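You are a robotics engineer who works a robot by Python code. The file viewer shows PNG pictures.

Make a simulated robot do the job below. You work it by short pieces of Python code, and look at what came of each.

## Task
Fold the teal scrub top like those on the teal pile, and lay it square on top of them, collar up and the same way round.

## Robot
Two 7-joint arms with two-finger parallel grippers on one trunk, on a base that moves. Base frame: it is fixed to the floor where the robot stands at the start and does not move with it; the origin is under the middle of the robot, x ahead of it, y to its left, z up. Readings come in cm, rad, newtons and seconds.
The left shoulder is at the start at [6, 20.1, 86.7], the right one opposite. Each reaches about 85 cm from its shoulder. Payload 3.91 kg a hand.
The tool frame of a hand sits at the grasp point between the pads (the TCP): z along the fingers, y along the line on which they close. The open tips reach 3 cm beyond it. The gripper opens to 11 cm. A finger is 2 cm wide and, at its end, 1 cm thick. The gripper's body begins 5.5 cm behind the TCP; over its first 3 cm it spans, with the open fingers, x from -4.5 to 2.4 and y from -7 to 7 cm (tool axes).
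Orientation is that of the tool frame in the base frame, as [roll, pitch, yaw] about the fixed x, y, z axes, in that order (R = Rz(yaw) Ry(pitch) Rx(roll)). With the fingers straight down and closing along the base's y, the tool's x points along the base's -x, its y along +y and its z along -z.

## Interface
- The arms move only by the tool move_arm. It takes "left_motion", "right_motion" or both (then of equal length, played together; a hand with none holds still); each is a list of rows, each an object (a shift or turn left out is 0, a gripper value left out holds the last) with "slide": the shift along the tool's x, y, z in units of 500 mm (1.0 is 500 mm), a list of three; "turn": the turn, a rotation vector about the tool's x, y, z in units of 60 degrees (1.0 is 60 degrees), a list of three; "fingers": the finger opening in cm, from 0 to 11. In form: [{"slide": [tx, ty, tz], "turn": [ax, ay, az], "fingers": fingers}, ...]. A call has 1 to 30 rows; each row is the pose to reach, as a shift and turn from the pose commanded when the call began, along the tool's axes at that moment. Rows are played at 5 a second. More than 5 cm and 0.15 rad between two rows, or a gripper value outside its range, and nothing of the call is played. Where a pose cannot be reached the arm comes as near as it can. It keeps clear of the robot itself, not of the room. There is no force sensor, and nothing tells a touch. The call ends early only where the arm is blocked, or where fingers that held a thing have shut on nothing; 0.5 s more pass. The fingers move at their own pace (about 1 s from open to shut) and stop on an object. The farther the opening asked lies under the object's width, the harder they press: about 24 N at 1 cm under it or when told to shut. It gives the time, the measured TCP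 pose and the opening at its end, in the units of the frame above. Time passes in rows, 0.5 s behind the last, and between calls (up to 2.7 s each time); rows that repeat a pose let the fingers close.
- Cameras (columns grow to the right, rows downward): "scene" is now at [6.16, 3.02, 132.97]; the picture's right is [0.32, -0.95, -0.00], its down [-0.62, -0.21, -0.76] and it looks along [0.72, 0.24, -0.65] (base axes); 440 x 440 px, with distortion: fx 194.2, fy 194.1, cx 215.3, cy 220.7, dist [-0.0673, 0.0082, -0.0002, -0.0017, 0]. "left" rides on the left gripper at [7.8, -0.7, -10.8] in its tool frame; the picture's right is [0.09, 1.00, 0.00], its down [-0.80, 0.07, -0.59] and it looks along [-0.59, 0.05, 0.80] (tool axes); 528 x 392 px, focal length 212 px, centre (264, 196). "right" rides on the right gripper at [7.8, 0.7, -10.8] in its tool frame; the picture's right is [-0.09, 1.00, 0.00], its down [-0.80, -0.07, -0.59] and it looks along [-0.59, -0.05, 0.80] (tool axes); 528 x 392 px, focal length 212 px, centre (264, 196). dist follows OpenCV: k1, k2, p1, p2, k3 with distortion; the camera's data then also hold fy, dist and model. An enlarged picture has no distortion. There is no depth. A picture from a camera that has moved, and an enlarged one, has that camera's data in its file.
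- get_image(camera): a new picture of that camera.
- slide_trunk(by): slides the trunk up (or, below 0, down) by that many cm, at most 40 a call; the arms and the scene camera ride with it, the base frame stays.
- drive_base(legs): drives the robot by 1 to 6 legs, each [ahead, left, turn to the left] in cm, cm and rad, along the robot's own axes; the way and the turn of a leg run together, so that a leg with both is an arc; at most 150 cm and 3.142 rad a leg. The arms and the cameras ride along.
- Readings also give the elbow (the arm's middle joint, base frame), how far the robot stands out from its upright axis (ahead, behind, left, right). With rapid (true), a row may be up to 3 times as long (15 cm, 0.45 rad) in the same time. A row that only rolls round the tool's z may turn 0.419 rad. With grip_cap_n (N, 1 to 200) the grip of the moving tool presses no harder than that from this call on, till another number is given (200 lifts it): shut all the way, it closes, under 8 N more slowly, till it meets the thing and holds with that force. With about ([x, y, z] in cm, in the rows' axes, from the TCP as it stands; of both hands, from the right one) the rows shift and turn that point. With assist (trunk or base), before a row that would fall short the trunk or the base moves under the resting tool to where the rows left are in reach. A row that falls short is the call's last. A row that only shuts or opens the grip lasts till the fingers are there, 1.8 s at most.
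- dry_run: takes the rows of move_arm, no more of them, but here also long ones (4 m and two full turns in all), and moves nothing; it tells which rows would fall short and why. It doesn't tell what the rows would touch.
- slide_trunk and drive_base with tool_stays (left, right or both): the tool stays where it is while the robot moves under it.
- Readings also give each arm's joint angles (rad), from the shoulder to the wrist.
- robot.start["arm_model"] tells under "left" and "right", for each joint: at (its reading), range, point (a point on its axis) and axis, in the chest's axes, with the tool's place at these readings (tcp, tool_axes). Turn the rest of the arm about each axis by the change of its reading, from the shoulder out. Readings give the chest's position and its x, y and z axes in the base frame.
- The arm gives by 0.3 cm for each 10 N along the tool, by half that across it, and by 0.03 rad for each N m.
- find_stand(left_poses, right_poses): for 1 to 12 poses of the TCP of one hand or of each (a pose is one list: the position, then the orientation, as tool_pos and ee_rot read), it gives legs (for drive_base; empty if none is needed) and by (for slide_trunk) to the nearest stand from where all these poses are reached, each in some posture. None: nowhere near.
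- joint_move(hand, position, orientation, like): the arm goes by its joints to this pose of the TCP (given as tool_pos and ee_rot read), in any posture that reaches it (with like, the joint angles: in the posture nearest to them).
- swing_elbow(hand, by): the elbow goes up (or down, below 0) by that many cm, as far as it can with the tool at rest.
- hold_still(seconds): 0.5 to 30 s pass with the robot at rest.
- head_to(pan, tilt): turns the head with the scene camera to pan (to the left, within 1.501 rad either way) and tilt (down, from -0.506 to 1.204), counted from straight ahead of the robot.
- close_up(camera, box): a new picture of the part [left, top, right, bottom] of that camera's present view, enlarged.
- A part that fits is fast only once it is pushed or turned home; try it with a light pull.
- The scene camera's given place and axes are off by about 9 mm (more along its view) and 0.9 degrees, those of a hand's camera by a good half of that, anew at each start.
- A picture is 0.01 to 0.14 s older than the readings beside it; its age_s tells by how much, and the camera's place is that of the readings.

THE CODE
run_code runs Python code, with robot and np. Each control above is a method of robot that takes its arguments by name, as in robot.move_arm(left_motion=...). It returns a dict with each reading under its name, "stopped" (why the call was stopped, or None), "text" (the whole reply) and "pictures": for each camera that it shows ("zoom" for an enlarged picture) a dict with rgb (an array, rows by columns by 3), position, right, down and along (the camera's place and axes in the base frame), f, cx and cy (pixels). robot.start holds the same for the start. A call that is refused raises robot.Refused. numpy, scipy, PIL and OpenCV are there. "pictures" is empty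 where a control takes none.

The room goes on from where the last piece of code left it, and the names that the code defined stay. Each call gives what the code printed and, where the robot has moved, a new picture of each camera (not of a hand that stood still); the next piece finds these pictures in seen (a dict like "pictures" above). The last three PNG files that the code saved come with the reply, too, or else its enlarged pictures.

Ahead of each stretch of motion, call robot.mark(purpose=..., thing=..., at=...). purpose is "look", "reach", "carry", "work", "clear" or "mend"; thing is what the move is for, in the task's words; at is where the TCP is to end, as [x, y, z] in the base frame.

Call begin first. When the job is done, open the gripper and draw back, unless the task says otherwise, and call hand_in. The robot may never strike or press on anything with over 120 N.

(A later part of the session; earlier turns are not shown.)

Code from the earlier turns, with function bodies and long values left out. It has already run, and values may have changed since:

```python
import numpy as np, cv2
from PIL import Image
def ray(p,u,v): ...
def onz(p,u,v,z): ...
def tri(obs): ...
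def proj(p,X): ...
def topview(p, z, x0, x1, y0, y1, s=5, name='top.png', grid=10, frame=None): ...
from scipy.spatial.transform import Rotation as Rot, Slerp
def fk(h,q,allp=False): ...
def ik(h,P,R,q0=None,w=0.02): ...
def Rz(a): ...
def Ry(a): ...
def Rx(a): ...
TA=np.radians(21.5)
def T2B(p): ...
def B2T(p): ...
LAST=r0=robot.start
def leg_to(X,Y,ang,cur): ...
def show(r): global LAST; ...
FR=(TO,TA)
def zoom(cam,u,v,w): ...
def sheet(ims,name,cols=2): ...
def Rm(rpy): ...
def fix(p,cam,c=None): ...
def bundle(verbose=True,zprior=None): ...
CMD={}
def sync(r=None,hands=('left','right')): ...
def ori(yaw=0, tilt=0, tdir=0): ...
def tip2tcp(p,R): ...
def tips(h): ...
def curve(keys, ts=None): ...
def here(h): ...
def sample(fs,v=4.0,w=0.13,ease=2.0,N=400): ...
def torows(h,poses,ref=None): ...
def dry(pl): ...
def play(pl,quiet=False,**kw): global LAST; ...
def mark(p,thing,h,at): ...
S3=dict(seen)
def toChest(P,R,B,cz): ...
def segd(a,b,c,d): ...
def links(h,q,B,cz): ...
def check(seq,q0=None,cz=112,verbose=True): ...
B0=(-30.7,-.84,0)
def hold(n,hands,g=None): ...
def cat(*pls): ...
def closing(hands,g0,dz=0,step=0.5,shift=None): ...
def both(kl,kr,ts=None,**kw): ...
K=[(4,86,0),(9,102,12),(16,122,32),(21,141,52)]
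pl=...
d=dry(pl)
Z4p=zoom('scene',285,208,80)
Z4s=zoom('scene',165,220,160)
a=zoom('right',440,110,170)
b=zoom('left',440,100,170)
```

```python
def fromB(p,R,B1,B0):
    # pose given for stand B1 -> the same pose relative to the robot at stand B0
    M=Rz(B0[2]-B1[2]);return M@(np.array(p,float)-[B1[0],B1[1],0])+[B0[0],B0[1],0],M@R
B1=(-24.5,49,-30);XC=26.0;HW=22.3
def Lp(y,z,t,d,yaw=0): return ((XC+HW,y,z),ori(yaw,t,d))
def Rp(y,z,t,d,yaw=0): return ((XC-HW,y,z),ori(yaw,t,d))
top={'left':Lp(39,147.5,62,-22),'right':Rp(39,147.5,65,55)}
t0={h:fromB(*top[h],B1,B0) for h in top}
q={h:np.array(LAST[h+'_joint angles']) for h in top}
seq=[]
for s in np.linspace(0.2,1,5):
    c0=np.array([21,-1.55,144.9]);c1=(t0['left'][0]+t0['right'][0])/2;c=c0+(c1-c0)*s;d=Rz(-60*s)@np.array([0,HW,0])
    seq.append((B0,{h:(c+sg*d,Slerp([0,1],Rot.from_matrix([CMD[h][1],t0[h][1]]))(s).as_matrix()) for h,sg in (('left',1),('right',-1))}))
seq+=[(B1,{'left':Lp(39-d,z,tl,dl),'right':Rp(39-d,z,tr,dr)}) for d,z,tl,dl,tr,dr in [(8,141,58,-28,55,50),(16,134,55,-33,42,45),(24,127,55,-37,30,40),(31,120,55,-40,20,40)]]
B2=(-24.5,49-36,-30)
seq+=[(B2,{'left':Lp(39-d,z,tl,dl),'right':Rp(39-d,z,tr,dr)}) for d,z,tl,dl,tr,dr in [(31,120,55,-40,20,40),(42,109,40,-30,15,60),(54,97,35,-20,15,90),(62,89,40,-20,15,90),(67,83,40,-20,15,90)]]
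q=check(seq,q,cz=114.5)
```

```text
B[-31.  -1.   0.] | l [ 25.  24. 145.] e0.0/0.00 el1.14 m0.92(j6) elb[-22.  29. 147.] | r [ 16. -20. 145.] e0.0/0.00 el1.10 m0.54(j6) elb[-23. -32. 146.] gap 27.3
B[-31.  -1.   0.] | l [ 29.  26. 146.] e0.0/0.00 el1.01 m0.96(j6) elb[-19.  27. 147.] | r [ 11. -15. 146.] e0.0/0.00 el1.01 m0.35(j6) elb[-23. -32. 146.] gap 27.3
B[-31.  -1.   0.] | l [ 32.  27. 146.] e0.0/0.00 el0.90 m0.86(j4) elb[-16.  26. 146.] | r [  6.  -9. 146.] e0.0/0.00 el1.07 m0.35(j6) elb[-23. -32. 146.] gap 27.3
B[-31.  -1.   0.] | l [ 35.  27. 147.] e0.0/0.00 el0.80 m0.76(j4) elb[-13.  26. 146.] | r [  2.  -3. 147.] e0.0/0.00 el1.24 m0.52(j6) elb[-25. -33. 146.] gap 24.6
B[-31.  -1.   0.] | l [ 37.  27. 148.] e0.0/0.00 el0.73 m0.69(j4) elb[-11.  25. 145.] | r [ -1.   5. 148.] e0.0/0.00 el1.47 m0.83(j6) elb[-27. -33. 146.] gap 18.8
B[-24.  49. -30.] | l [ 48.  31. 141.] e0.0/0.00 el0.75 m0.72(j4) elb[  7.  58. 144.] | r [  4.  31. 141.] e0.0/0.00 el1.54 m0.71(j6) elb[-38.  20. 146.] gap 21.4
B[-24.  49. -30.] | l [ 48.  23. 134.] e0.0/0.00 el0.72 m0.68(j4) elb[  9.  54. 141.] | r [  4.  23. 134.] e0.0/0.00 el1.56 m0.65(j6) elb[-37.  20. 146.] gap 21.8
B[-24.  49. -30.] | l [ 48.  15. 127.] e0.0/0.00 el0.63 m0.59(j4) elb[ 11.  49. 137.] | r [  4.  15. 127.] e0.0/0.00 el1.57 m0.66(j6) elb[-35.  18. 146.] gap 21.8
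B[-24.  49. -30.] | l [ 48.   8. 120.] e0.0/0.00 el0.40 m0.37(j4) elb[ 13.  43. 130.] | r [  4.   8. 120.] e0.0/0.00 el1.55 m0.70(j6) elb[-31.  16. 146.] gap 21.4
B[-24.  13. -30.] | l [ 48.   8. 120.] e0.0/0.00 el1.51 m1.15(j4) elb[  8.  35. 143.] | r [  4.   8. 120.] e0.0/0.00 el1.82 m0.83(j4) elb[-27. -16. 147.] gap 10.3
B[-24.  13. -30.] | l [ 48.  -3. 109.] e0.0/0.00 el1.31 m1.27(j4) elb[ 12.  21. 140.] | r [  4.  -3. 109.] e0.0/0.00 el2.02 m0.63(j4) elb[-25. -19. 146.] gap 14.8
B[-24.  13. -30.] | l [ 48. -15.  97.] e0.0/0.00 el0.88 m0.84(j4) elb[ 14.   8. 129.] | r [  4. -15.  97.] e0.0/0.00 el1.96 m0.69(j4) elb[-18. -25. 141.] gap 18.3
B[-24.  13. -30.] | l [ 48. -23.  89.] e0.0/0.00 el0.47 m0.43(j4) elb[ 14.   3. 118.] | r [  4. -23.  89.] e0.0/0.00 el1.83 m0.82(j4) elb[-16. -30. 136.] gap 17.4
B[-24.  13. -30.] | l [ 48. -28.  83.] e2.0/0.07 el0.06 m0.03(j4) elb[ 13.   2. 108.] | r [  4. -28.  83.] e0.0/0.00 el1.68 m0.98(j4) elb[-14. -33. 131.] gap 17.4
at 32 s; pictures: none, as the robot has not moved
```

```python
mark('work','teal scrub top (turn it over)','left',tip2tcp(*t0['left']))
r=robot.slide_trunk(by=3.7);show(r);sync(r)
b=r['robot x, y, heading'];B0=(*B2T(b[:2]),np.degrees(b[2]-TA))
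t0={h:fromB(*top[h],B1,B0) for h in top}
c0=(tips('left')+tips('right'))/2;c1=(t0['left'][0]+t0['right'][0])/2
d0=(tips('left')-tips('right'))/2;d1=(t0['left'][0]-t0['right'][0])/2
a0=np.arctan2(d0[1],d0[0]);a1=np.arctan2(d1[1],d1[0]);print(np.linalg.norm(d0),np.degrees(a1-a0))
def mk(h,sg):
    sl=Slerp([0,1],Rot.from_matrix([CMD[h][1],t0[h][1]]))
    def f(s):
        c=c0+(c1-c0)*s;c[2]=c0[2]+(c1[2]-c0[2])*min(1,3*s);a=a0+(a1-a0)*s
        w=np.linalg.norm(d0)+(HW-np.linalg.norm(d0))*s;R=sl(s).as_matrix()
        return tip2tcp(c+sg*w*np.array([np.cos(a),np.sin(a),0]),R),R,0
    return f
pl=sample({'left':mk('left',1),'right':mk('right',-1)},v=3,w=0.11,ease=4)
d=dry(pl)
if 'every row' in d['text']: r=play(pl)
```

```text
stopped: None clock 33.2
left T [ 18.5   20.83 146.55] rot [-2.236, -0.002, -1.199] open 0.43 q [-0.78, 0.019, -0.312, 1.264, -0.63, 1.14, 1.915] elbowT [-24.52  30.51 146.3 ]
right T [ 18.54 -23.93 146.58] rot [-2.232, 0.003, -1.195] open 0.43 q [-0.068, 0.002, 0.367, 1.262, -0.616, 1.131, -1.262] elbowT [-24.82 -32.46 146.1 ]
baseT [-30.7   -0.84] head deg 0.22 chest z 114.35 out [53.0, 29.0, 39.0, 39.0]
22.369964585403824 -59.8438473601222
22 rows; every row is in reach
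stopped: None clock 38.3
left T [ 34.59  26.85 148.97] rot [-2.529, 0.962, -1.908] open 0.43 q [-0.387, 0.442, -0.278, 0.723, -0.44, 0.955, 0.569] elbowT [-11.53  24.75 144.9 ]
right T [ -1.56   2.08 148.75] rot [2.091, 0.544, -2.559] open 0.43 q [-0.202, -0.066, 0.476, 1.461, 0.597, 1.187, 0.075] elbowT [-27.16 -32.94 145.9 ]
baseT [-30.7   -0.84] head deg 0.22 chest z 114.35 out [69.0, 29.0, 33.0, 40.0]
left err [-0.03  0.07  0.06] rad 0.006
right err [-0.03  0.07 -0.02] rad 0.004
at 38 s; pictures: scene, right, left
```

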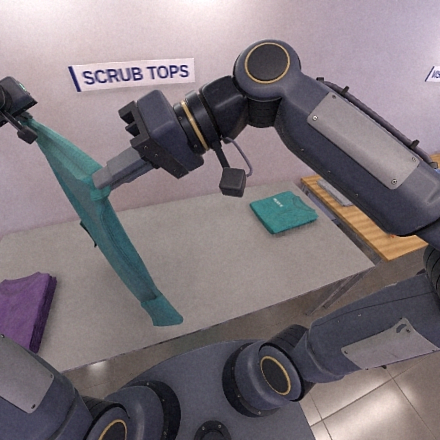

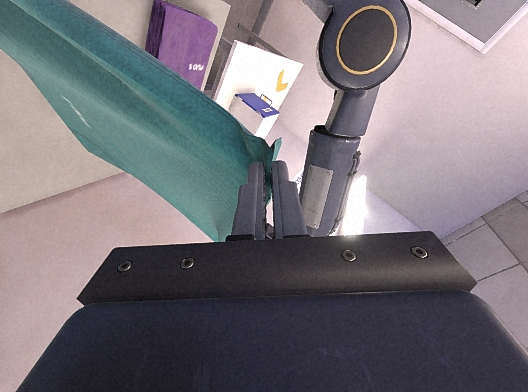

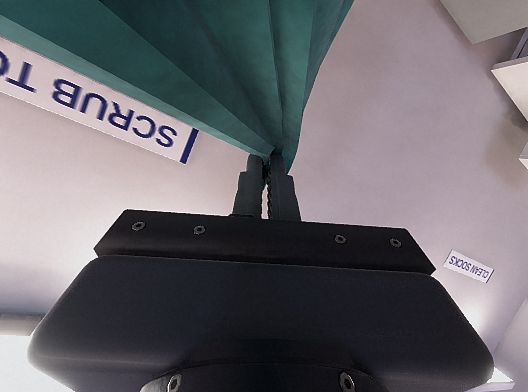

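```python
S5=dict(seen)
p=fix(S5['right'],'right')
for uv in [(234,41),(304,63),(229,3),(238,0)]:
    print(uv,B2T(onz(p,*uv,80)))
a=topview(fix(S3['left'],'left'),0,-90,60,-40,160,s=4,name='a.png',frame=FR,grid=20)
a=zoom('scene',130,270,140);Image.fromarray(cv2.resize(a['rgb'],None,fx=1.5,fy=1.5,interpolation=cv2.INTER_CUBIC)).save('b.png')
```

```text
(234, 41) [  8.25 105.85  80.  ]
(304, 63) [  6.75 240.95  80.  ]
(229, 3) [-4.37 92.45 80.  ]
(238, 0) [-6.95 97.9  80.  ]
at 40 s; pictures: a.png, b.png
```

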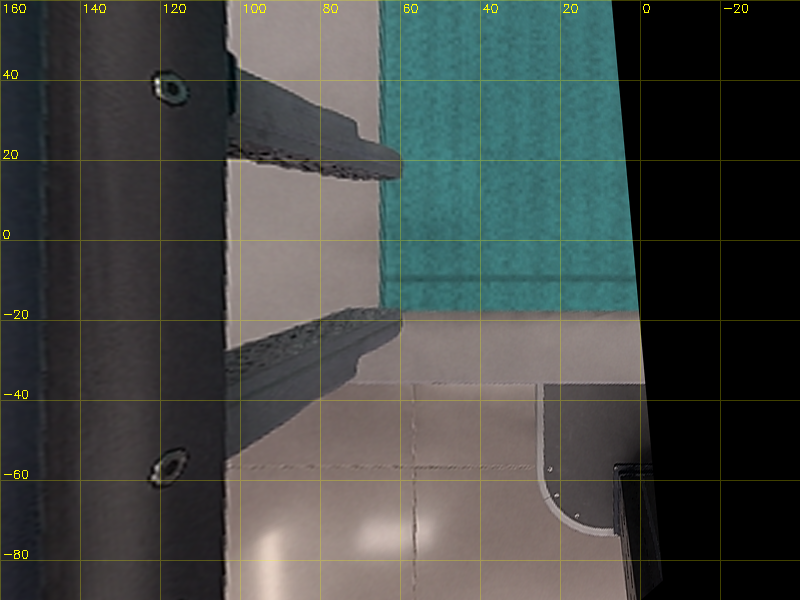

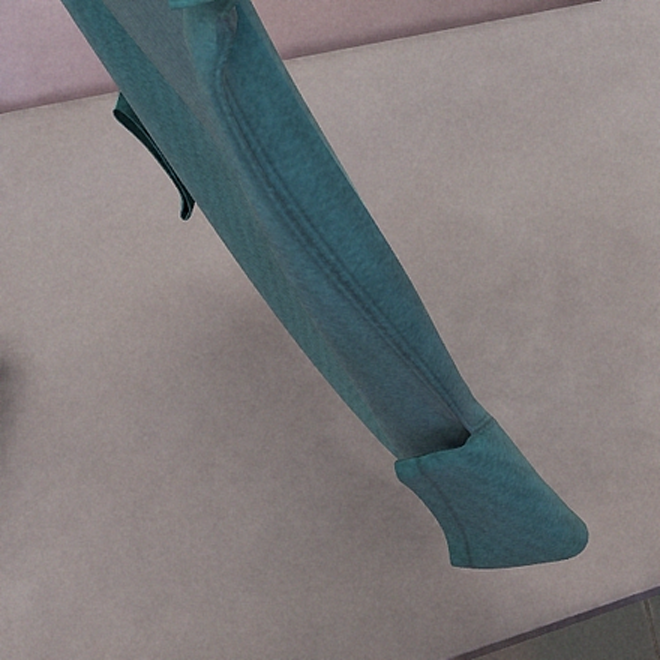

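```python
def drive(X,Y,deg,**kw):
    leg=leg_to(X,Y,np.radians(deg),LAST['robot x, y, heading'])
    r=robot.drive_base(legs=[leg],**kw);show(r);sync(r)
    if r['stopped']: print(r['text'])
    return r
def stand():
    b=LAST['robot x, y, heading'];return (*B2T(b[:2]),np.degrees(b[2]-TA))
mark('work','teal scrub top (turn it over)','left',tip2tcp(*top['left']))
r=drive(*B1)
print(tips('left'),tips('right'))
```

```text
stopped: None clock 42.7
left T [ 45.38  40.   148.99] rot [-2.529, 0.962, -2.421] open 0.43 q [-0.387, 0.44, -0.278, 0.724, -0.442, 0.955, 0.569] elbowT [  4.08  60.84 145.  ]
right T [  1.76  36.07 148.76] rot [2.091, 0.545, -3.072] open 0.41 q [-0.202, -0.066, 0.476, 1.459, 0.597, 1.187, 0.073] elbowT [-37.66  18.17 145.9 ]
baseT [-25.43  47.87] head deg -29.41 chest z 114.35 out [69.0, 29.0, 33.0, 40.0]
[ 47.86  39.06 147.59] [  3.28  38.32 147.48]
at 43 s; pictures: scene, right, left
```

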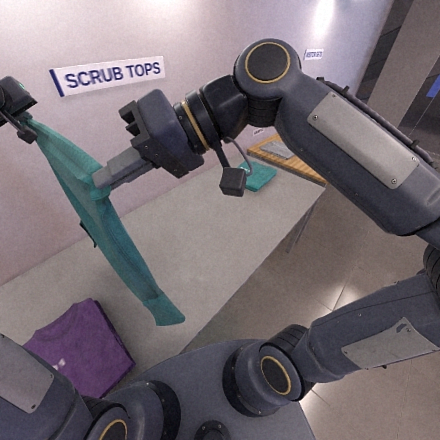

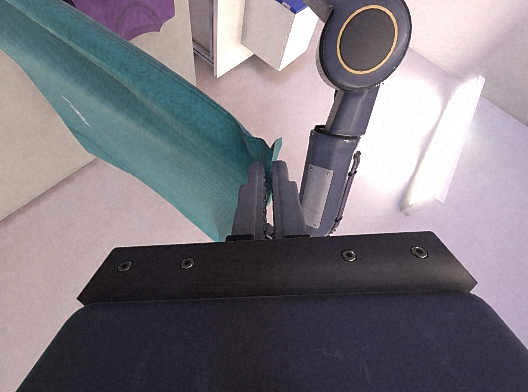

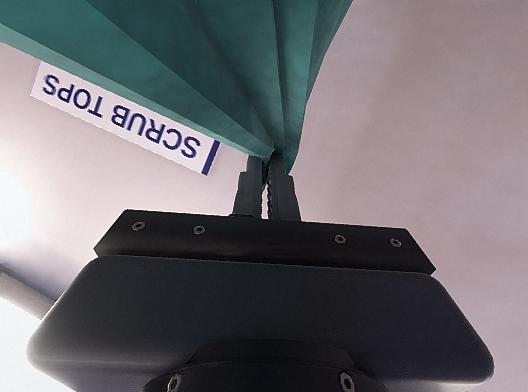

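```python
XC=25.6
K=[(4,145.5,60,-25,60,52),(10,139.5,57,-29,52,49),(17,133,56,-33,42,45),(24,126.5,56,-37,30,40),(30.5,120,56,-40,20,40)]
pl=both([(*Lp(38.7-d,z,tl,dl),0) for d,z,tl,dl,tr,dr in K],[(*Rp(38.7-d,z,tr,dr),0) for d,z,tl,dl,tr,dr in K],ts=[0,.12,.33,.56,.78,1],v=3,w=0.11,ease=3)
d=dry(pl)
if 'every row' in d['text']:
    mark('work','teal scrub top (lay it face down)','left',pl['left'][-1][0])
    r=play(pl)
```

```text
17 rows; every row is in reach
stopped: None clock 49.9
left T [ 45.98   9.78 121.73] rot [-2.379, 0.688, -2.478] open 0.43 q [-0.401, 1.124, -0.213, 0.524, -0.304, 0.637, 0.894] elbowT [ 11.27  43.61 132.2 ]
right T [  2.61   7.53 122.84] rot [2.911, 0.267, -2.793] open 0.41 q [0.07, 0.134, 0.141, 1.585, -0.051, 1.302, -0.459] elbowT [-31.69  15.06 145.7 ]
baseT [-25.43  47.88] head deg -29.41 chest z 114.35 out [84.0, 29.0, 29.0, 38.0]
left err [-0.01 -0.02  0.05] rad 0.003
right err [ 0.1  -0.01  0.02] rad 0.005
at 50 s; pictures: scene, right, left
```

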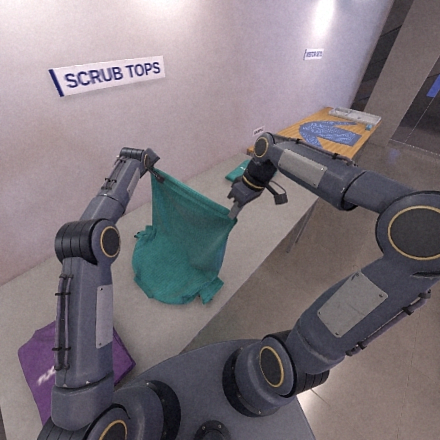

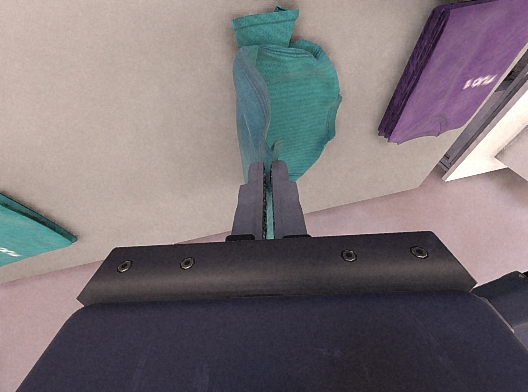

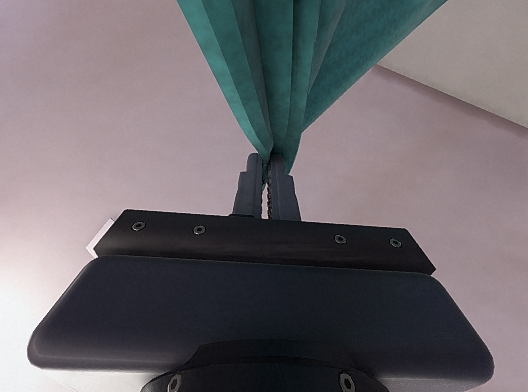

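```python
S6=dict(seen)
a=zoom('scene',180,250,130);b=zoom('right',285,85,210)
sheet([cv2.resize(a['rgb'],None,fx=1.5,fy=1.5,interpolation=cv2.INTER_CUBIC),cv2.resize(b['rgb'],None,fx=1.4,fy=1.4,interpolation=cv2.INTER_CUBIC)],'a.png')
topview(fix(a,'scene'),80.3,-10,70,-20,50,s=10,name='b.png',frame=FR,grid=5)
```

```text
at 50 s; pictures: a.png, b.png
```

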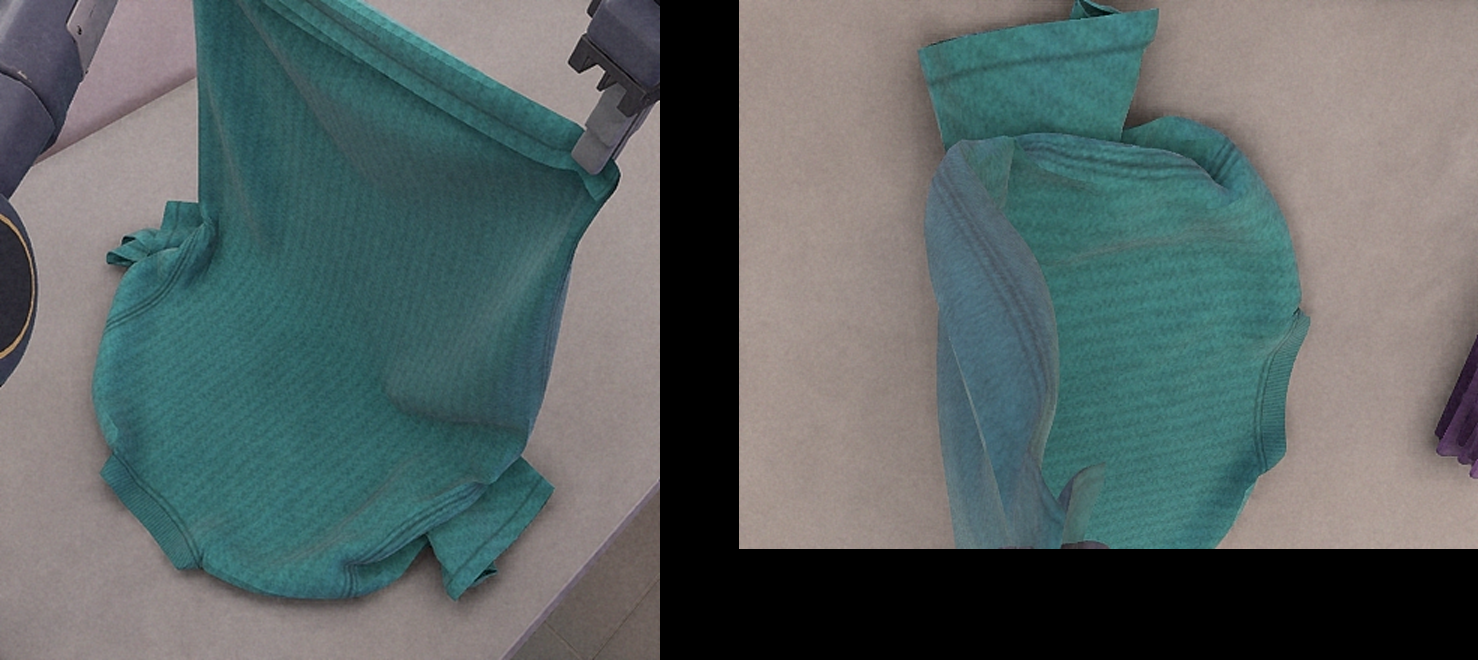

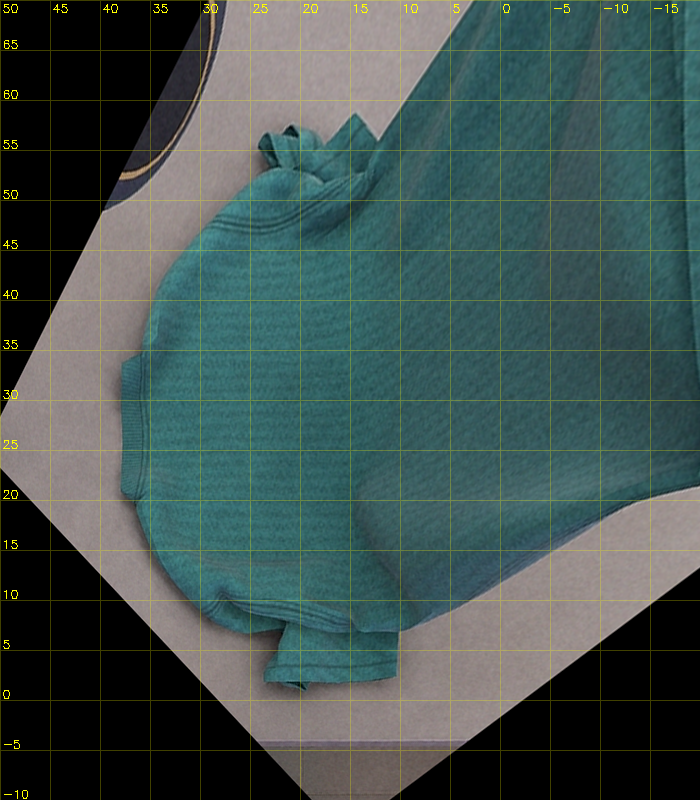

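```python
B2=(-23.5,11.0,-39)
K2=[(38,113,50,-35,15,50),(48,103.5,42,-30,15,70),(58,93.5,42,-35,20,90),(65.5,85.5,46,-40,25,90),(73,83.5,52,-45,25,90)]
seq=[((np.array(stand())*(1-s)+np.array(B2)*s),{h:here(h)[:2] for h in ('left','right')}) for s in (.25,.5,.75,1)]
seq+=[(B2,{'left':Lp(38.7-d,z,tl,dl),'right':Rp(38.7-d,z,tr,dr)}) for d,z,tl,dl,tr,dr in K2]
q=check(seq,cz=114.35)
```

```text
B[-25.  39. -32.] | l [ 48.   8. 120.] e0.0/0.00 el1.05 m1.02(j4) elb[ 11.  42. 139.] | r [  3.   8. 120.] e0.0/0.00 el1.73 m0.79(j6) elb[-34.   7. 146.] gap 20.5
B[-24.  29. -34.] | l [ 48.   8. 120.] e0.0/0.00 el1.37 m1.28(j4) elb[ 10.  40. 143.] | r [  3.   8. 120.] e0.0/0.00 el1.82 m0.83(j4) elb[-33.  -1. 146.] gap 19.5
B[-24.  20. -37.] | l [ 48.   8. 120.] e0.0/0.00 el1.57 m1.08(j4) elb[  9.  38. 144.] | r [  3.   8. 120.] e0.0/0.00 el1.83 m0.83(j4) elb[-31. -10. 147.] gap 13.8
B[-24.  11. -39.] | l [ 48.   8. 120.] e0.0/0.00 el1.68 m0.98(j4) elb[  6.  32. 145.] | r [  3.   8. 120.] e0.0/0.00 el1.76 m0.90(j4) elb[-27. -16. 147.] gap 5.8
B[-24.  11. -39.] | l [ 48.   1. 113.] e0.0/0.00 el1.68 m0.97(j4) elb[ 10.  24. 144.] | r [  3.   1. 113.] e0.0/0.00 el1.90 m0.75(j4) elb[-26. -18. 146.] gap 9.1
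B[-24.  11. -39.] | l [ 48.  -9. 104.] e0.0/0.00 el1.49 m1.16(j4) elb[ 12.  10. 140.] | r [  3.  -9. 104.] e0.0/0.00 el1.99 m0.67(j4) elb[-23. -23. 144.] gap 15.5
B[-24.  11. -39.] | l [ 48. -19.  94.] e0.0/0.00 el1.23 m0.95(j2) elb[ 15.   3. 131.] | r [  3. -19.  94.] e0.0/0.00 el1.83 m0.83(j4) elb[-19. -30. 137.] gap 20.8
B[-24.  11. -39.] | l [ 48. -27.  86.] e0.0/0.00 el0.94 m0.66(j2) elb[ 16.  -1. 122.] | r [  3. -27.  86.] e0.0/0.00 el1.59 m1.06(j2) elb[-19. -36. 129.] gap 22.4
B[-24.  11. -39.] | l [ 48. -34.  84.] e0.0/0.00 el0.56 m0.42(j2) elb[ 16.  -3. 114.] | r [  3. -34.  84.] e0.0/0.00 el1.34 m0.97(j2) elb[-19. -38. 126.] gap 23.0
at 50 s; pictures: none, as the robot has not moved
```

```python
mark('work','teal scrub top (lay it face down)','left',tip2tcp(*Lp(-25.3,86.5,45,-39)))
r=drive(*B2,tool_stays='both');print(tips('left'),tips('right'))
if not r['stopped']:
    K2=[(38,113,50,-35,15,50),(48,103.5,42,-30,15,70),(57,94.5,42,-35,20,90),(64,87,45,-39,25,90)]
    pl=both([(*Lp(38.7-d,z,tl,dl),0) for d,z,tl,dl,tr,dr in K2],[(*Rp(38.7-d,z,tr,dr),0) for d,z,tl,dl,tr,dr in K2],ts=[0,.22,.52,.79,1],v=3,w=0.11,ease=3)
    d=dry(pl)
    if 'every row' in d['text']: r=play(pl)
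```

```text
stopped: None clock 58.4
left T [ 44.92   8.91 121.69] rot [-2.379, 0.689, -2.487] open 0.43 q [0.827, 0.152, 0.442, 1.691, 0.368, 0.333, -0.222] elbowT [  5.22  31.8  144.5 ]
right T [  1.53   6.97 122.88] rot [2.913, 0.265, -2.806] open 0.41 q [-0.723, 0.356, 0.557, 1.766, -0.286, 1.073, 0.696] elbowT [-27.89 -17.06 146.8 ]
baseT [-23.96  10.32] head deg -39.38 chest z 114.35 out [58.0, 29.0, 49.0, 30.0]
[ 46.82   7.29 120.02] [  2.32   7.62 120.06]
19 rows; every row is in reach
stopped: None clock 63.3
left T [ 46.19 -24.08  89.13] rot [-2.58, 0.586, -2.592] open 0.43 q [-0.173, 1.318, -0.424, 1.016, -0.061, 0.065, 0.827] elbowT [ 16.41   0.2  124.31]
right T [  3.27 -26.62  89.65] rot [2.709, 0.0, -2.765] open 0.41 q [0.211, 0.967, 0.304, 1.63, -0.339, 0.871, -0.386] elbowT [-19.05 -35.27 130.4 ]
baseT [-23.95  10.33] head deg -39.38 chest z 114.35 out [80.0, 29.0, 29.0, 40.0]
left err [-0.06 -0.12  0.01] rad 0.005
right err [-0.03 -0.05 -0.07] rad 0.004
at 63 s; pictures: scene, right, left
```

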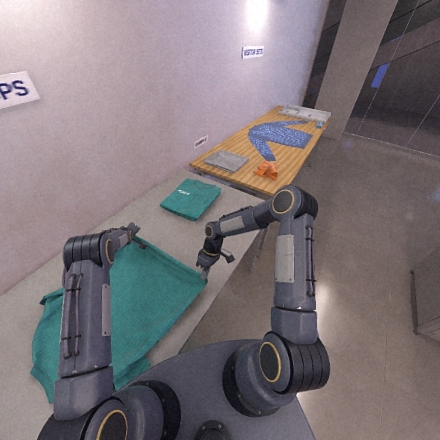

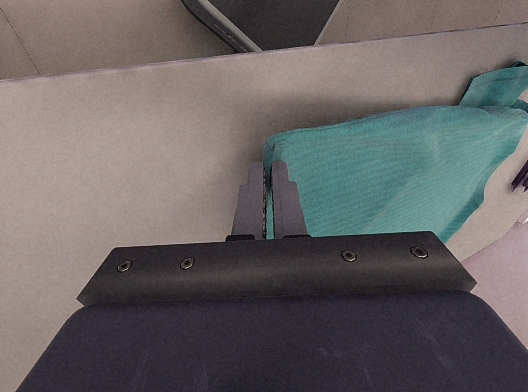

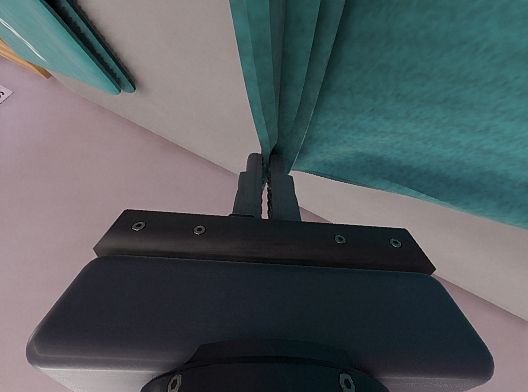

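```python
S7=dict(seen)
a=zoom('scene',120,315,210);b=zoom('right',390,150,276);c=zoom('left',290,110,276)
sheet([cv2.resize(a['rgb'],None,fx=1.7,fy=1.7,interpolation=cv2.INTER_CUBIC),cv2.resize(b['rgb'],None,fx=1.4,fy=1.4,interpolation=cv2.INTER_CUBIC)],'a.png')
topview(fix(a,'scene'),80.3,-10,70,-45,50,s=10,name='b.png',frame=FR,grid=5)
```

```text
at 64 s; pictures: a.png, b.png
```

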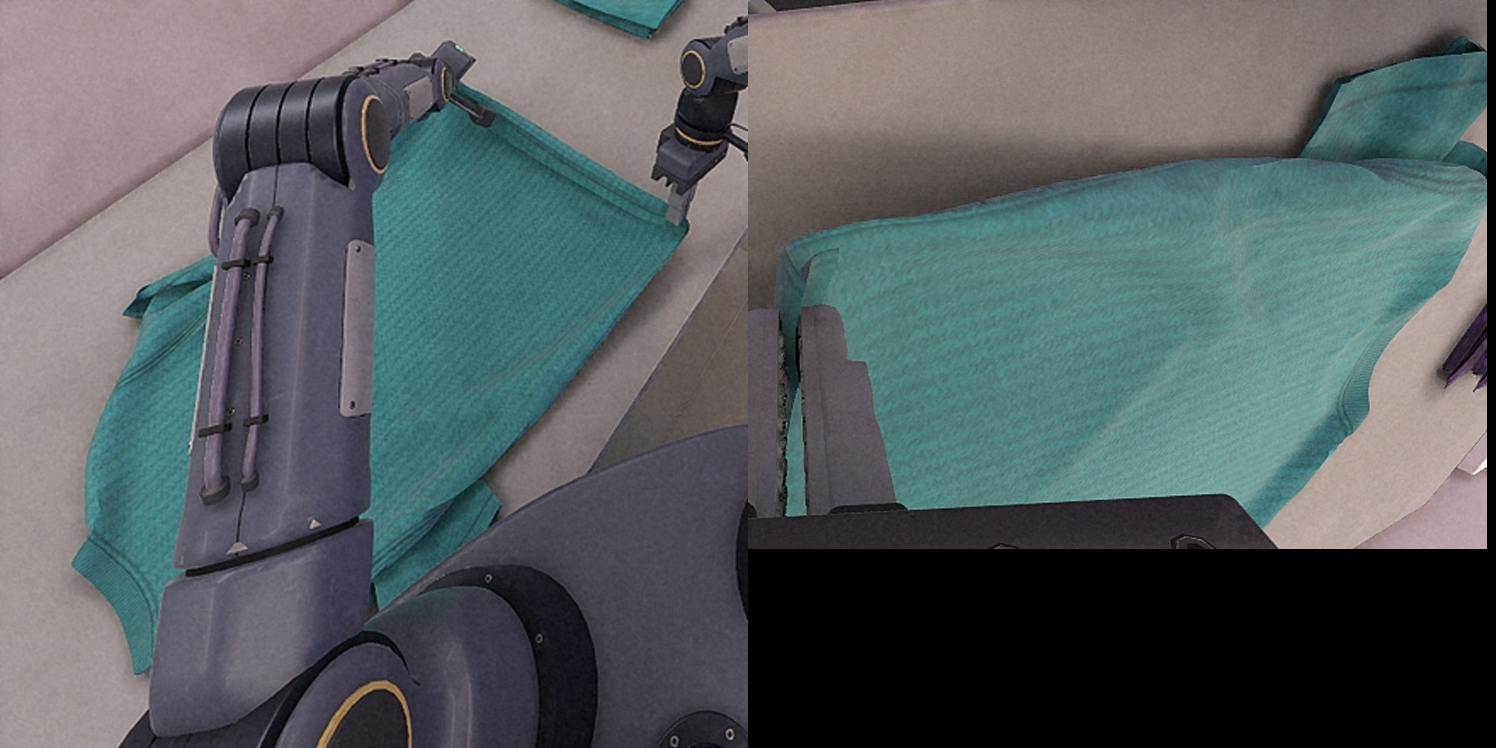

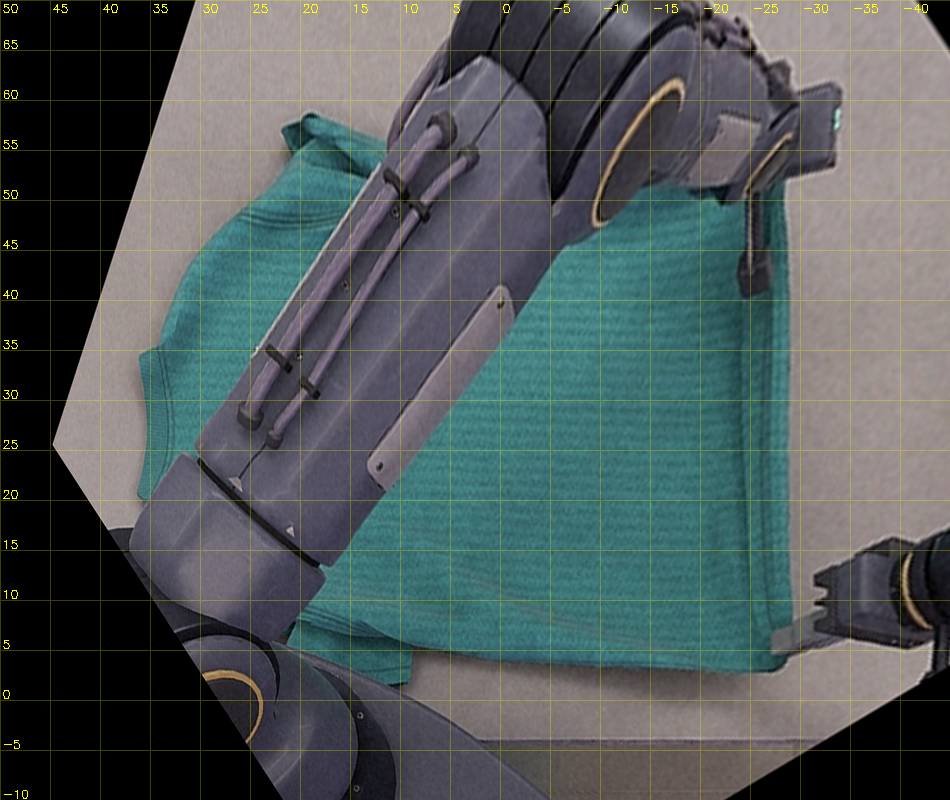

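```python
def keyrows(h,ks): return [(tip2tcp(p,R),R,g) for p,R,g in ks]
rowsK=[(-25.8,86,0),(-26.4,85,0),(-27,84.3,3),(-27.8,83.8,3),(-28.8,83.5,3),(-30,83.3,3),(-31.4,83.2,3),(-32.8,83.2,3),(-34,83.6,3),(-34.8,85,3),(-35,87.5,3),(-35,90,3),(-35,91.5,3)]
n=len(rowsK)
pl={'left':keyrows('left',[(*Lp(y,z,45+3*min(1,i/7),-39-2*min(1,i/7)),g) for i,(y,z,g) in enumerate(rowsK)]),
    'right':keyrows('right',[(*Rp(y,z-min(1,i/5)*(1 if i<9 else 0),25,90),g) for i,(y,z,g) in enumerate(rowsK)])}
d=dry(pl)
if 'every row' in d['text']:
    mark('clear','teal scrub top','left',pl['left'][-1][0])
    r=play(pl)
```

```text
13 rows; every row is in reach
stopped: None clock 67.2
left T [ 46.14 -33.78  93.47] rot [-2.515, 0.599, -2.571] open 3.02 q [-0.239, 1.484, -0.503, 0.583, 0.003, 0.323, 0.918] elbowT [ 14.26  -3.36 119.9 ]
right T [  3.22 -36.4   94.18] rot [2.702, 0.002, -2.763] open 3.0 q [0.314, 0.942, 0.342, 1.356, -0.321, 1.169, -0.543] elbowT [-21.76 -36.68 130.2 ]
baseT [-23.95  10.33] head deg -39.38 chest z 114.4 out [86.0, 29.0, 29.0, 42.0]
left err [-0.08 -0.24 -0.04] rad 0.005
right err [-0.08 -0.14 -0.04] rad 0.005
at 67 s; pictures: scene, right, left
```

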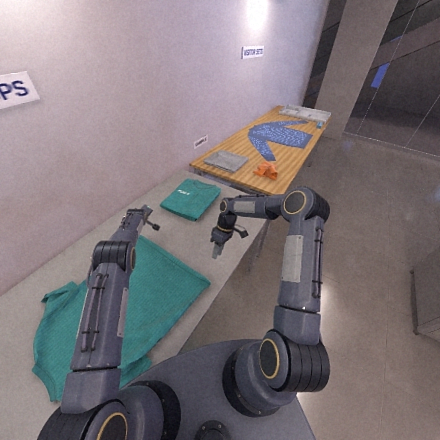

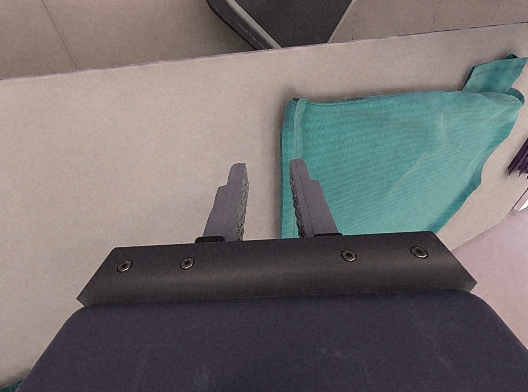

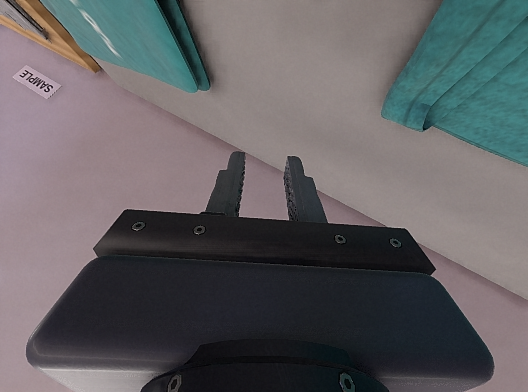

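```python
S8=dict(seen)
a=zoom('right',310,130,110);b=zoom('left',425,95,130);c=zoom('scene',175,265,80);d=zoom('right',470,100,116)
Z8=(a,b,c,d)
sheet([z['rgb'] for z in (a,b,c,d)],'a.png')
e=topview(fix(S8['right'],'right'),80.3,-10,40,-40,45,s=12,name='b.png',frame=FR,grid=5)
e=topview(fix(b,'left'),80.3,35,60,-40,-10,s=25,name='c.png',frame=FR,grid=5)
```

```text
at 67 s; pictures: a.png, b.png, c.png
```

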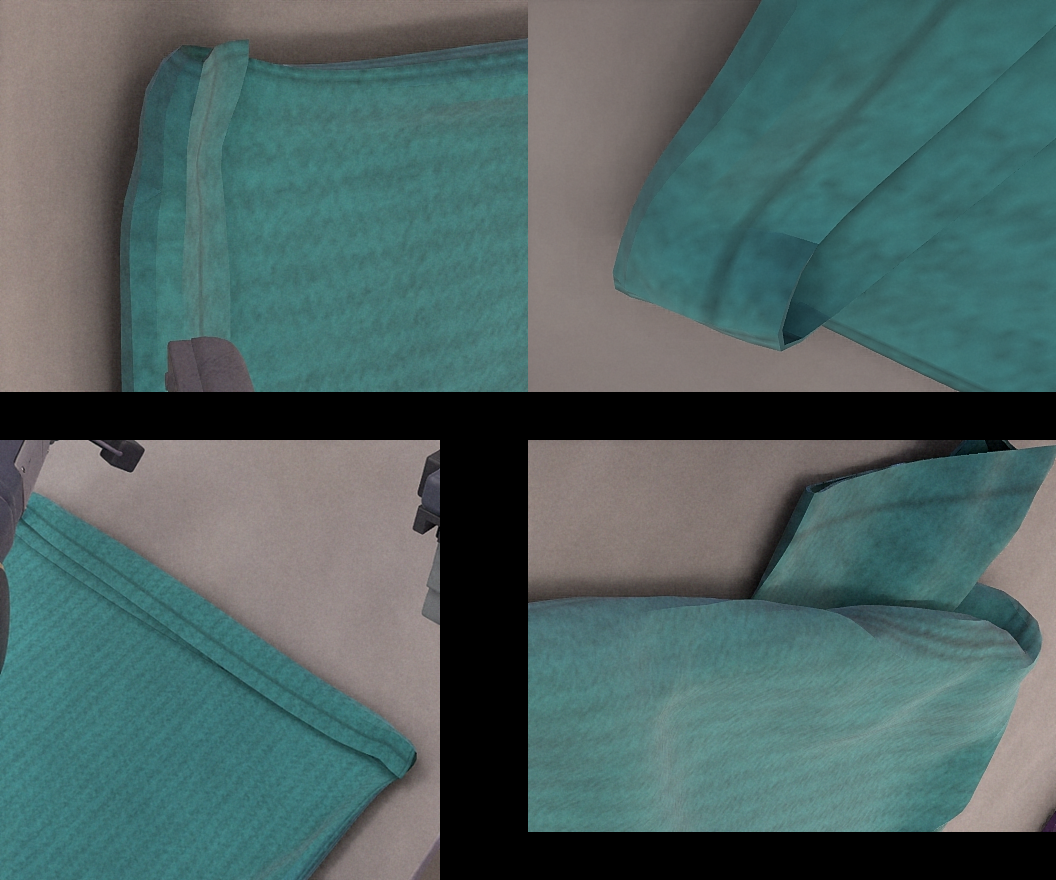

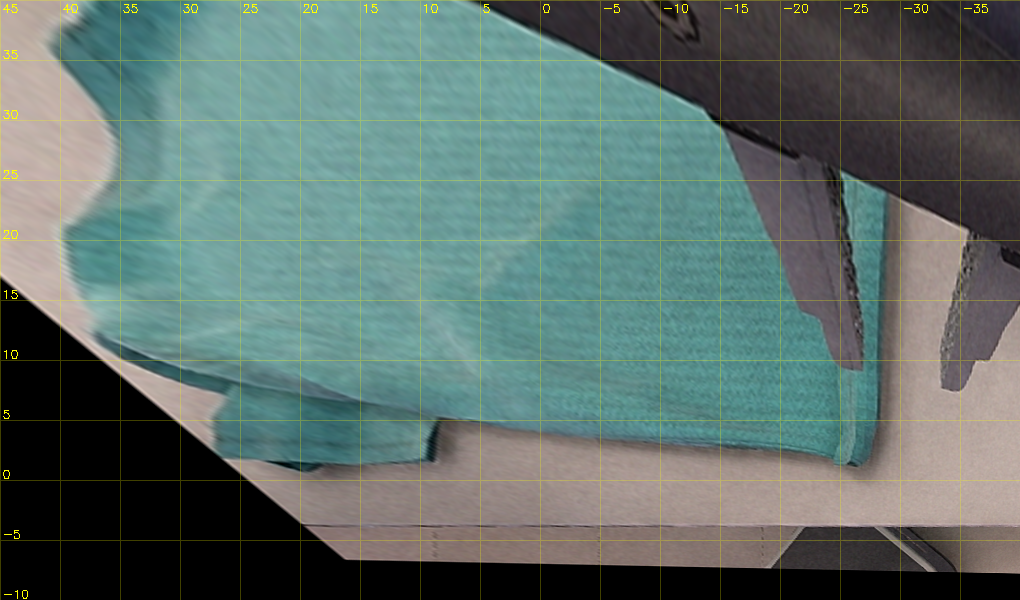

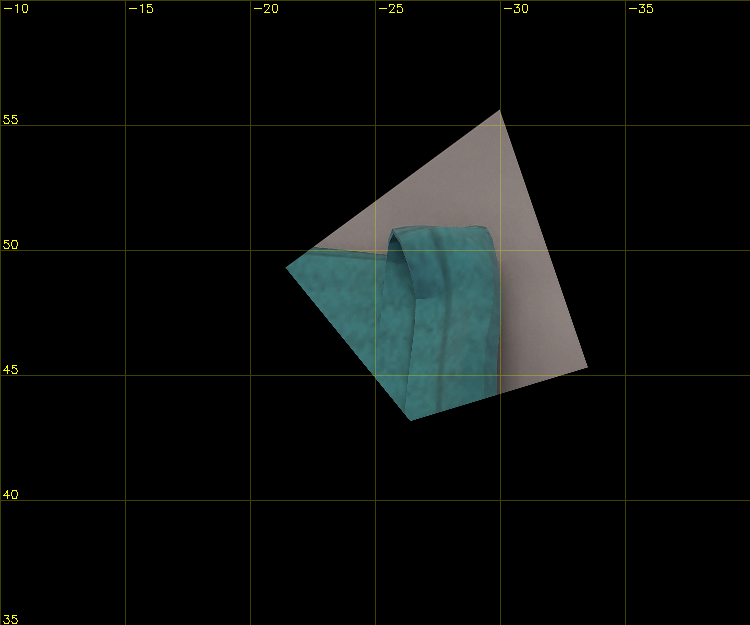

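```python
def low(R,g=0):  # how far the lowest fingertip corner lies under the tips' centre
    return 0.93*abs(R[2,0])+(g/2+0.35)*abs(R[2,1])
RL=ori(-66,42,-66);RR=ori(-70)
zg=80.55;zl=zg+low(RL,11)
kl=[((42,-26,88),Slerp([0,1],Rot.from_matrix([CMD['left'][1],RL]))(.65).as_matrix(),9),((39,-20,83.5),RL,11),((39,-20,zl),RL,11)]
kr=[((9,-26,88),Slerp([0,1],Rot.from_matrix([CMD['right'][1],RR]))(.65).as_matrix(),9),((12.5,-20,83),RR,11),((12.5,-20,zg),RR,11)]
p1=both(kl,kr,ts=[0,.5,.85,1],v=3,w=.13)
p2=sample({'left':curve([((39,-20,zl),RL,11),((39,-36.5,zl),RL,11)]),'right':curve([((12.5,-20,zg),RR,11),((12.5,-36.5,zg),RR,11)])},v=1.6)
d=dry(cat(p1,p2))
if 'every row' in d['text']:
    mark('mend','teal scrub top (turned-over hem)','left',p2['left'][-1][0])
    r=play(p1)
    a=zoom('right',264,150,260);b=zoom('left',264,150,260);sheet([a['rgb'],b['rgb']],'a.png')
```

```text
26 rows; every row is in reach
stopped: None clock 70.9
left T [ 38.12 -18.38  83.4 ] rot [3.138, 0.731, 2.363] open 10.87 q [0.267, 1.206, 0.159, 1.351, -0.714, -0.044, -0.12] elbowT [ 24.13  12.42 122.9 ]
right T [ 12.43 -20.16  83.57] rot [-3.14, -0.002, 2.299] open 10.87 q [-0.504, 1.22, -0.232, 1.517, -0.192, 0.564, 1.112] elbowT [ -4.4  -18.26 130.6 ]
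baseT [-23.95  10.33] head deg -39.38 chest z 114.4 out [72.0, 29.0, 40.0, 30.0]
left err [-0.07 -0.21 -0.  ] rad 0.003
right err [-0.07 -0.16  0.02] rad 0.005
at 71 s; pictures: scene, right, left, a.png
```

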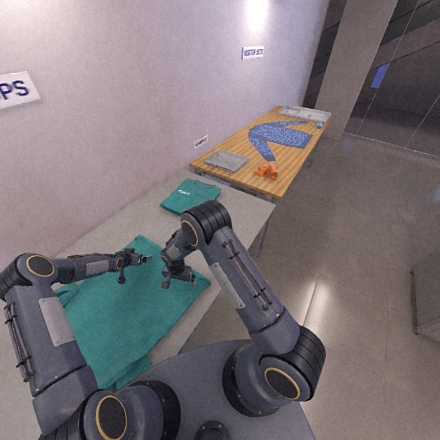

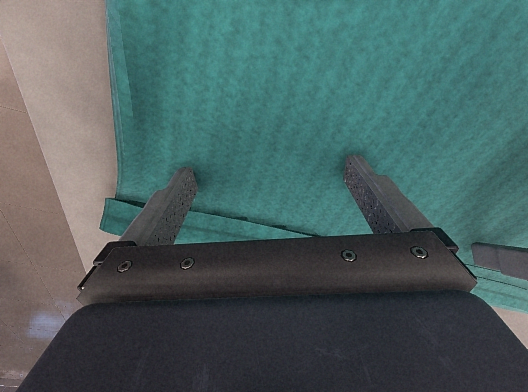

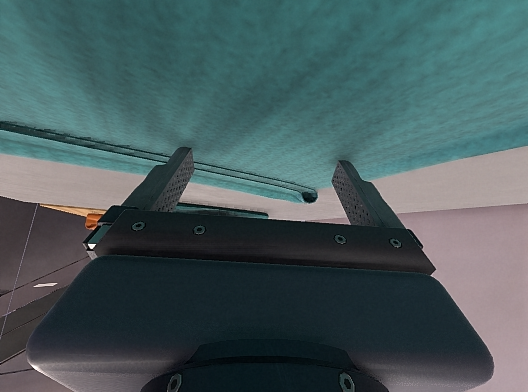

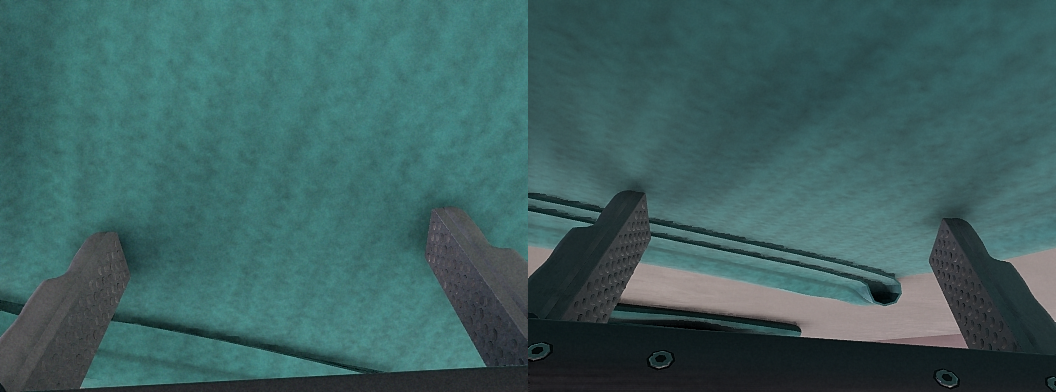

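```python
zg=80.44;zl=zg+low(RL,11)
p2=both([((39,-21.5,zl),RL,11),((39,-36.5,zl),RL,11),((38.5,-37.5,zl+5),RL,11)],[((12.5,-21.5,zg),RR,11),((12.5,-36.5,zg),RR,11),((12.5,-37.5,zg+5),RR,11)],ts=[0,.07,.8,1],v=1.6)
d=dry(p2)
if 'every row' in d['text']:
    r=play(p2)
    a=zoom('scene',170,265,110);sheet([cv2.resize(a['rgb'],None,fx=1.7,fy=1.7,interpolation=cv2.INTER_CUBIC)],'a.png',1)
```

```text
16 rows; every row is in reach
stopped: None clock 75.3
left T [ 37.59 -35.84  88.2 ] rot [3.136, 0.731, 2.363] open 10.87 q [-0.002, 1.468, 0.307, 0.728, -0.717, 0.37, -0.052] elbowT [ 19.71   2.01 117.8 ]
right T [ 12.39 -37.76  88.38] rot [3.142, -0.004, 2.299] open 10.87 q [-0.173, 1.133, -0.185, 1.213, -0.241, 0.846, 0.787] elbowT [ -9.12 -27.79 129.7 ]
baseT [-23.95  10.33] head deg -39.38 chest z 114.44 out [83.0, 29.0, 29.0, 29.0]
left err [-0.09 -0.17 -0.09] rad 0.005
right err [-0.11 -0.26 -0.06] rad 0.006
at 75 s; pictures: scene, right, left, a.png
```

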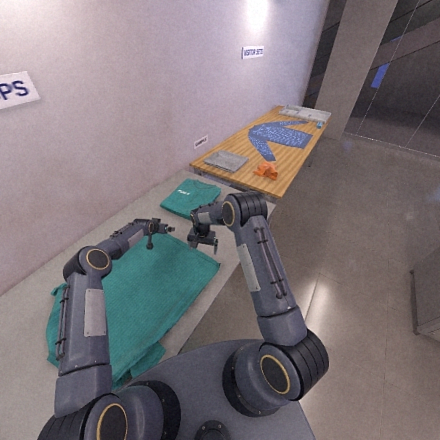

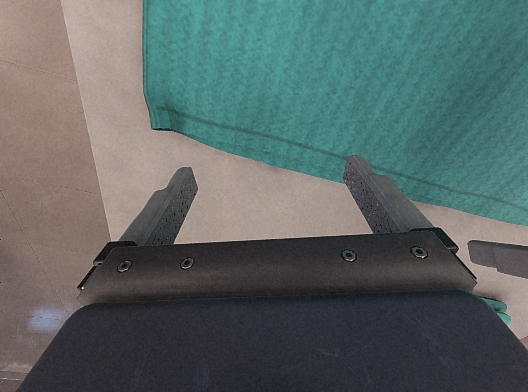

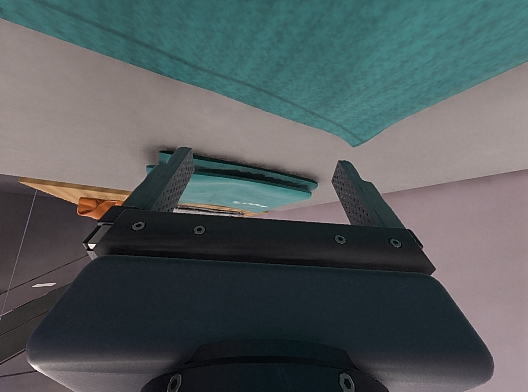

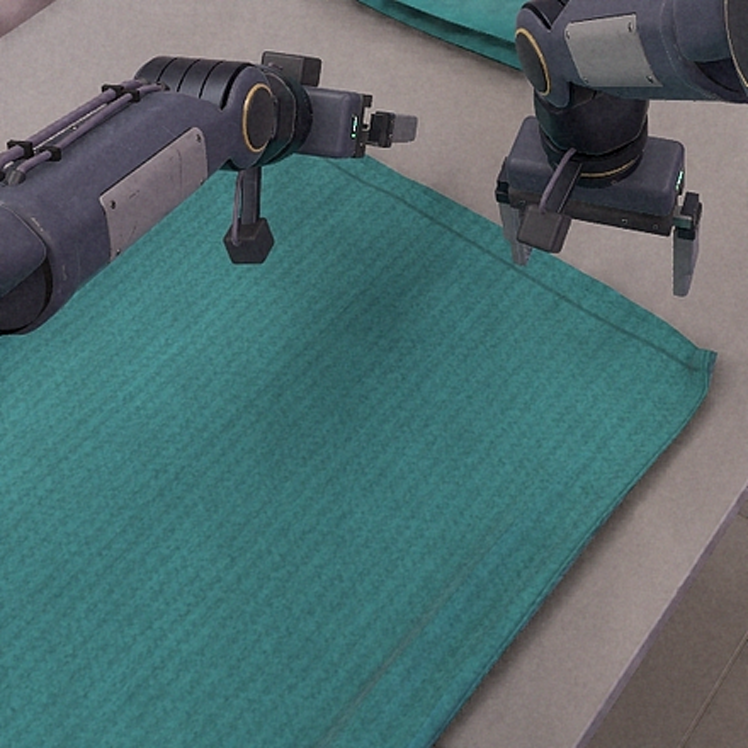

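```python
S9=dict(seen)
Z9p=zoom('left',240,185,200)
a=zoom('scene',130,315,210)
topview(fix(a,'scene'),80.3,-10,70,-45,50,s=8,name='b.png',frame=FR,grid=5)
mark('reach','teal scrub top (near sleeve and hem corner)','left',(42,0,88.2))
r=drive(-35,-4,0)
r=robot.head_to(pan=0.0,tilt=0.95);show(r)
```

```text
stopped: None clock 77.5
left T [41.84 -0.57 88.26] rot [3.136, 0.731, 3.051] open 10.87 q [-0.002, 1.466, 0.309, 0.73, -0.717, 0.37, -0.054] elbowT [  4.03  17.33 117.8 ]
right T [ 23.59 -18.    88.34] rot [3.142, -0.002, 2.986] open 10.87 q [-0.175, 1.136, -0.185, 1.211, -0.241, 0.848, 0.789] elbowT [  0.74 -24.04 129.7 ]
baseT [-35.61  -3.71] head deg 0.22 chest z 114.43 out [83.0, 29.0, 29.0, 29.0]
stopped: None clock 78.7
left T [41.87 -0.6  88.26] rot [3.136, 0.731, 3.051] open 10.87 q [-0.003, 1.466, 0.307, 0.73, -0.717, 0.37, -0.052] elbowT [  4.03  17.33 117.8 ]
right T [ 23.62 -18.01  88.33] rot [3.142, -0.003, 2.986] open 10.87 q [-0.175, 1.134, -0.185, 1.213, -0.241, 0.846, 0.787] elbowT [  0.74 -24.04 129.7 ]
baseT [-35.6   -3.69] head deg 0.22 chest z 114.43 out [83.0, 29.0, 29.0, 29.0]
at 79 s; pictures: scene, right, left, b.png
```

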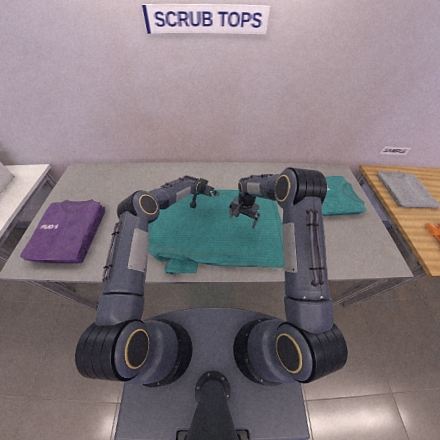

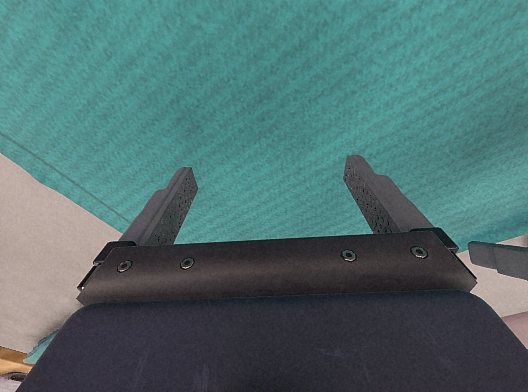

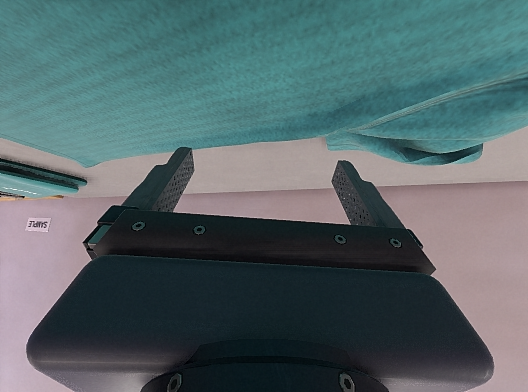

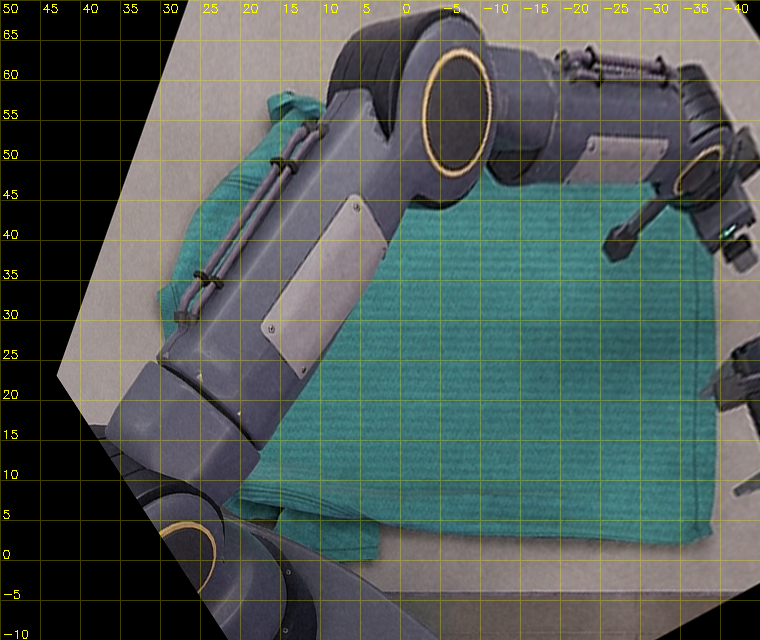

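```python
S10=dict(seen)
a=zoom('scene',218,230,170);b=zoom('scene',180,255,74)
topview(fix(a,'scene'),80.3,-10,65,-48,42,s=11,name='a.png',frame=FR,grid=5)
Image.fromarray(cv2.resize(b['rgb'],None,fx=2,fy=2,interpolation=cv2.INTER_CUBIC)).save('b.png')
c=zoom('left',420,130,200);Image.fromarray(cv2.resize(c['rgb'],None,fx=1.7,fy=1.7,interpolation=cv2.INTER_CUBIC)).save('c.png')
```

```text
at 79 s; pictures: a.png, b.png, c.png
```

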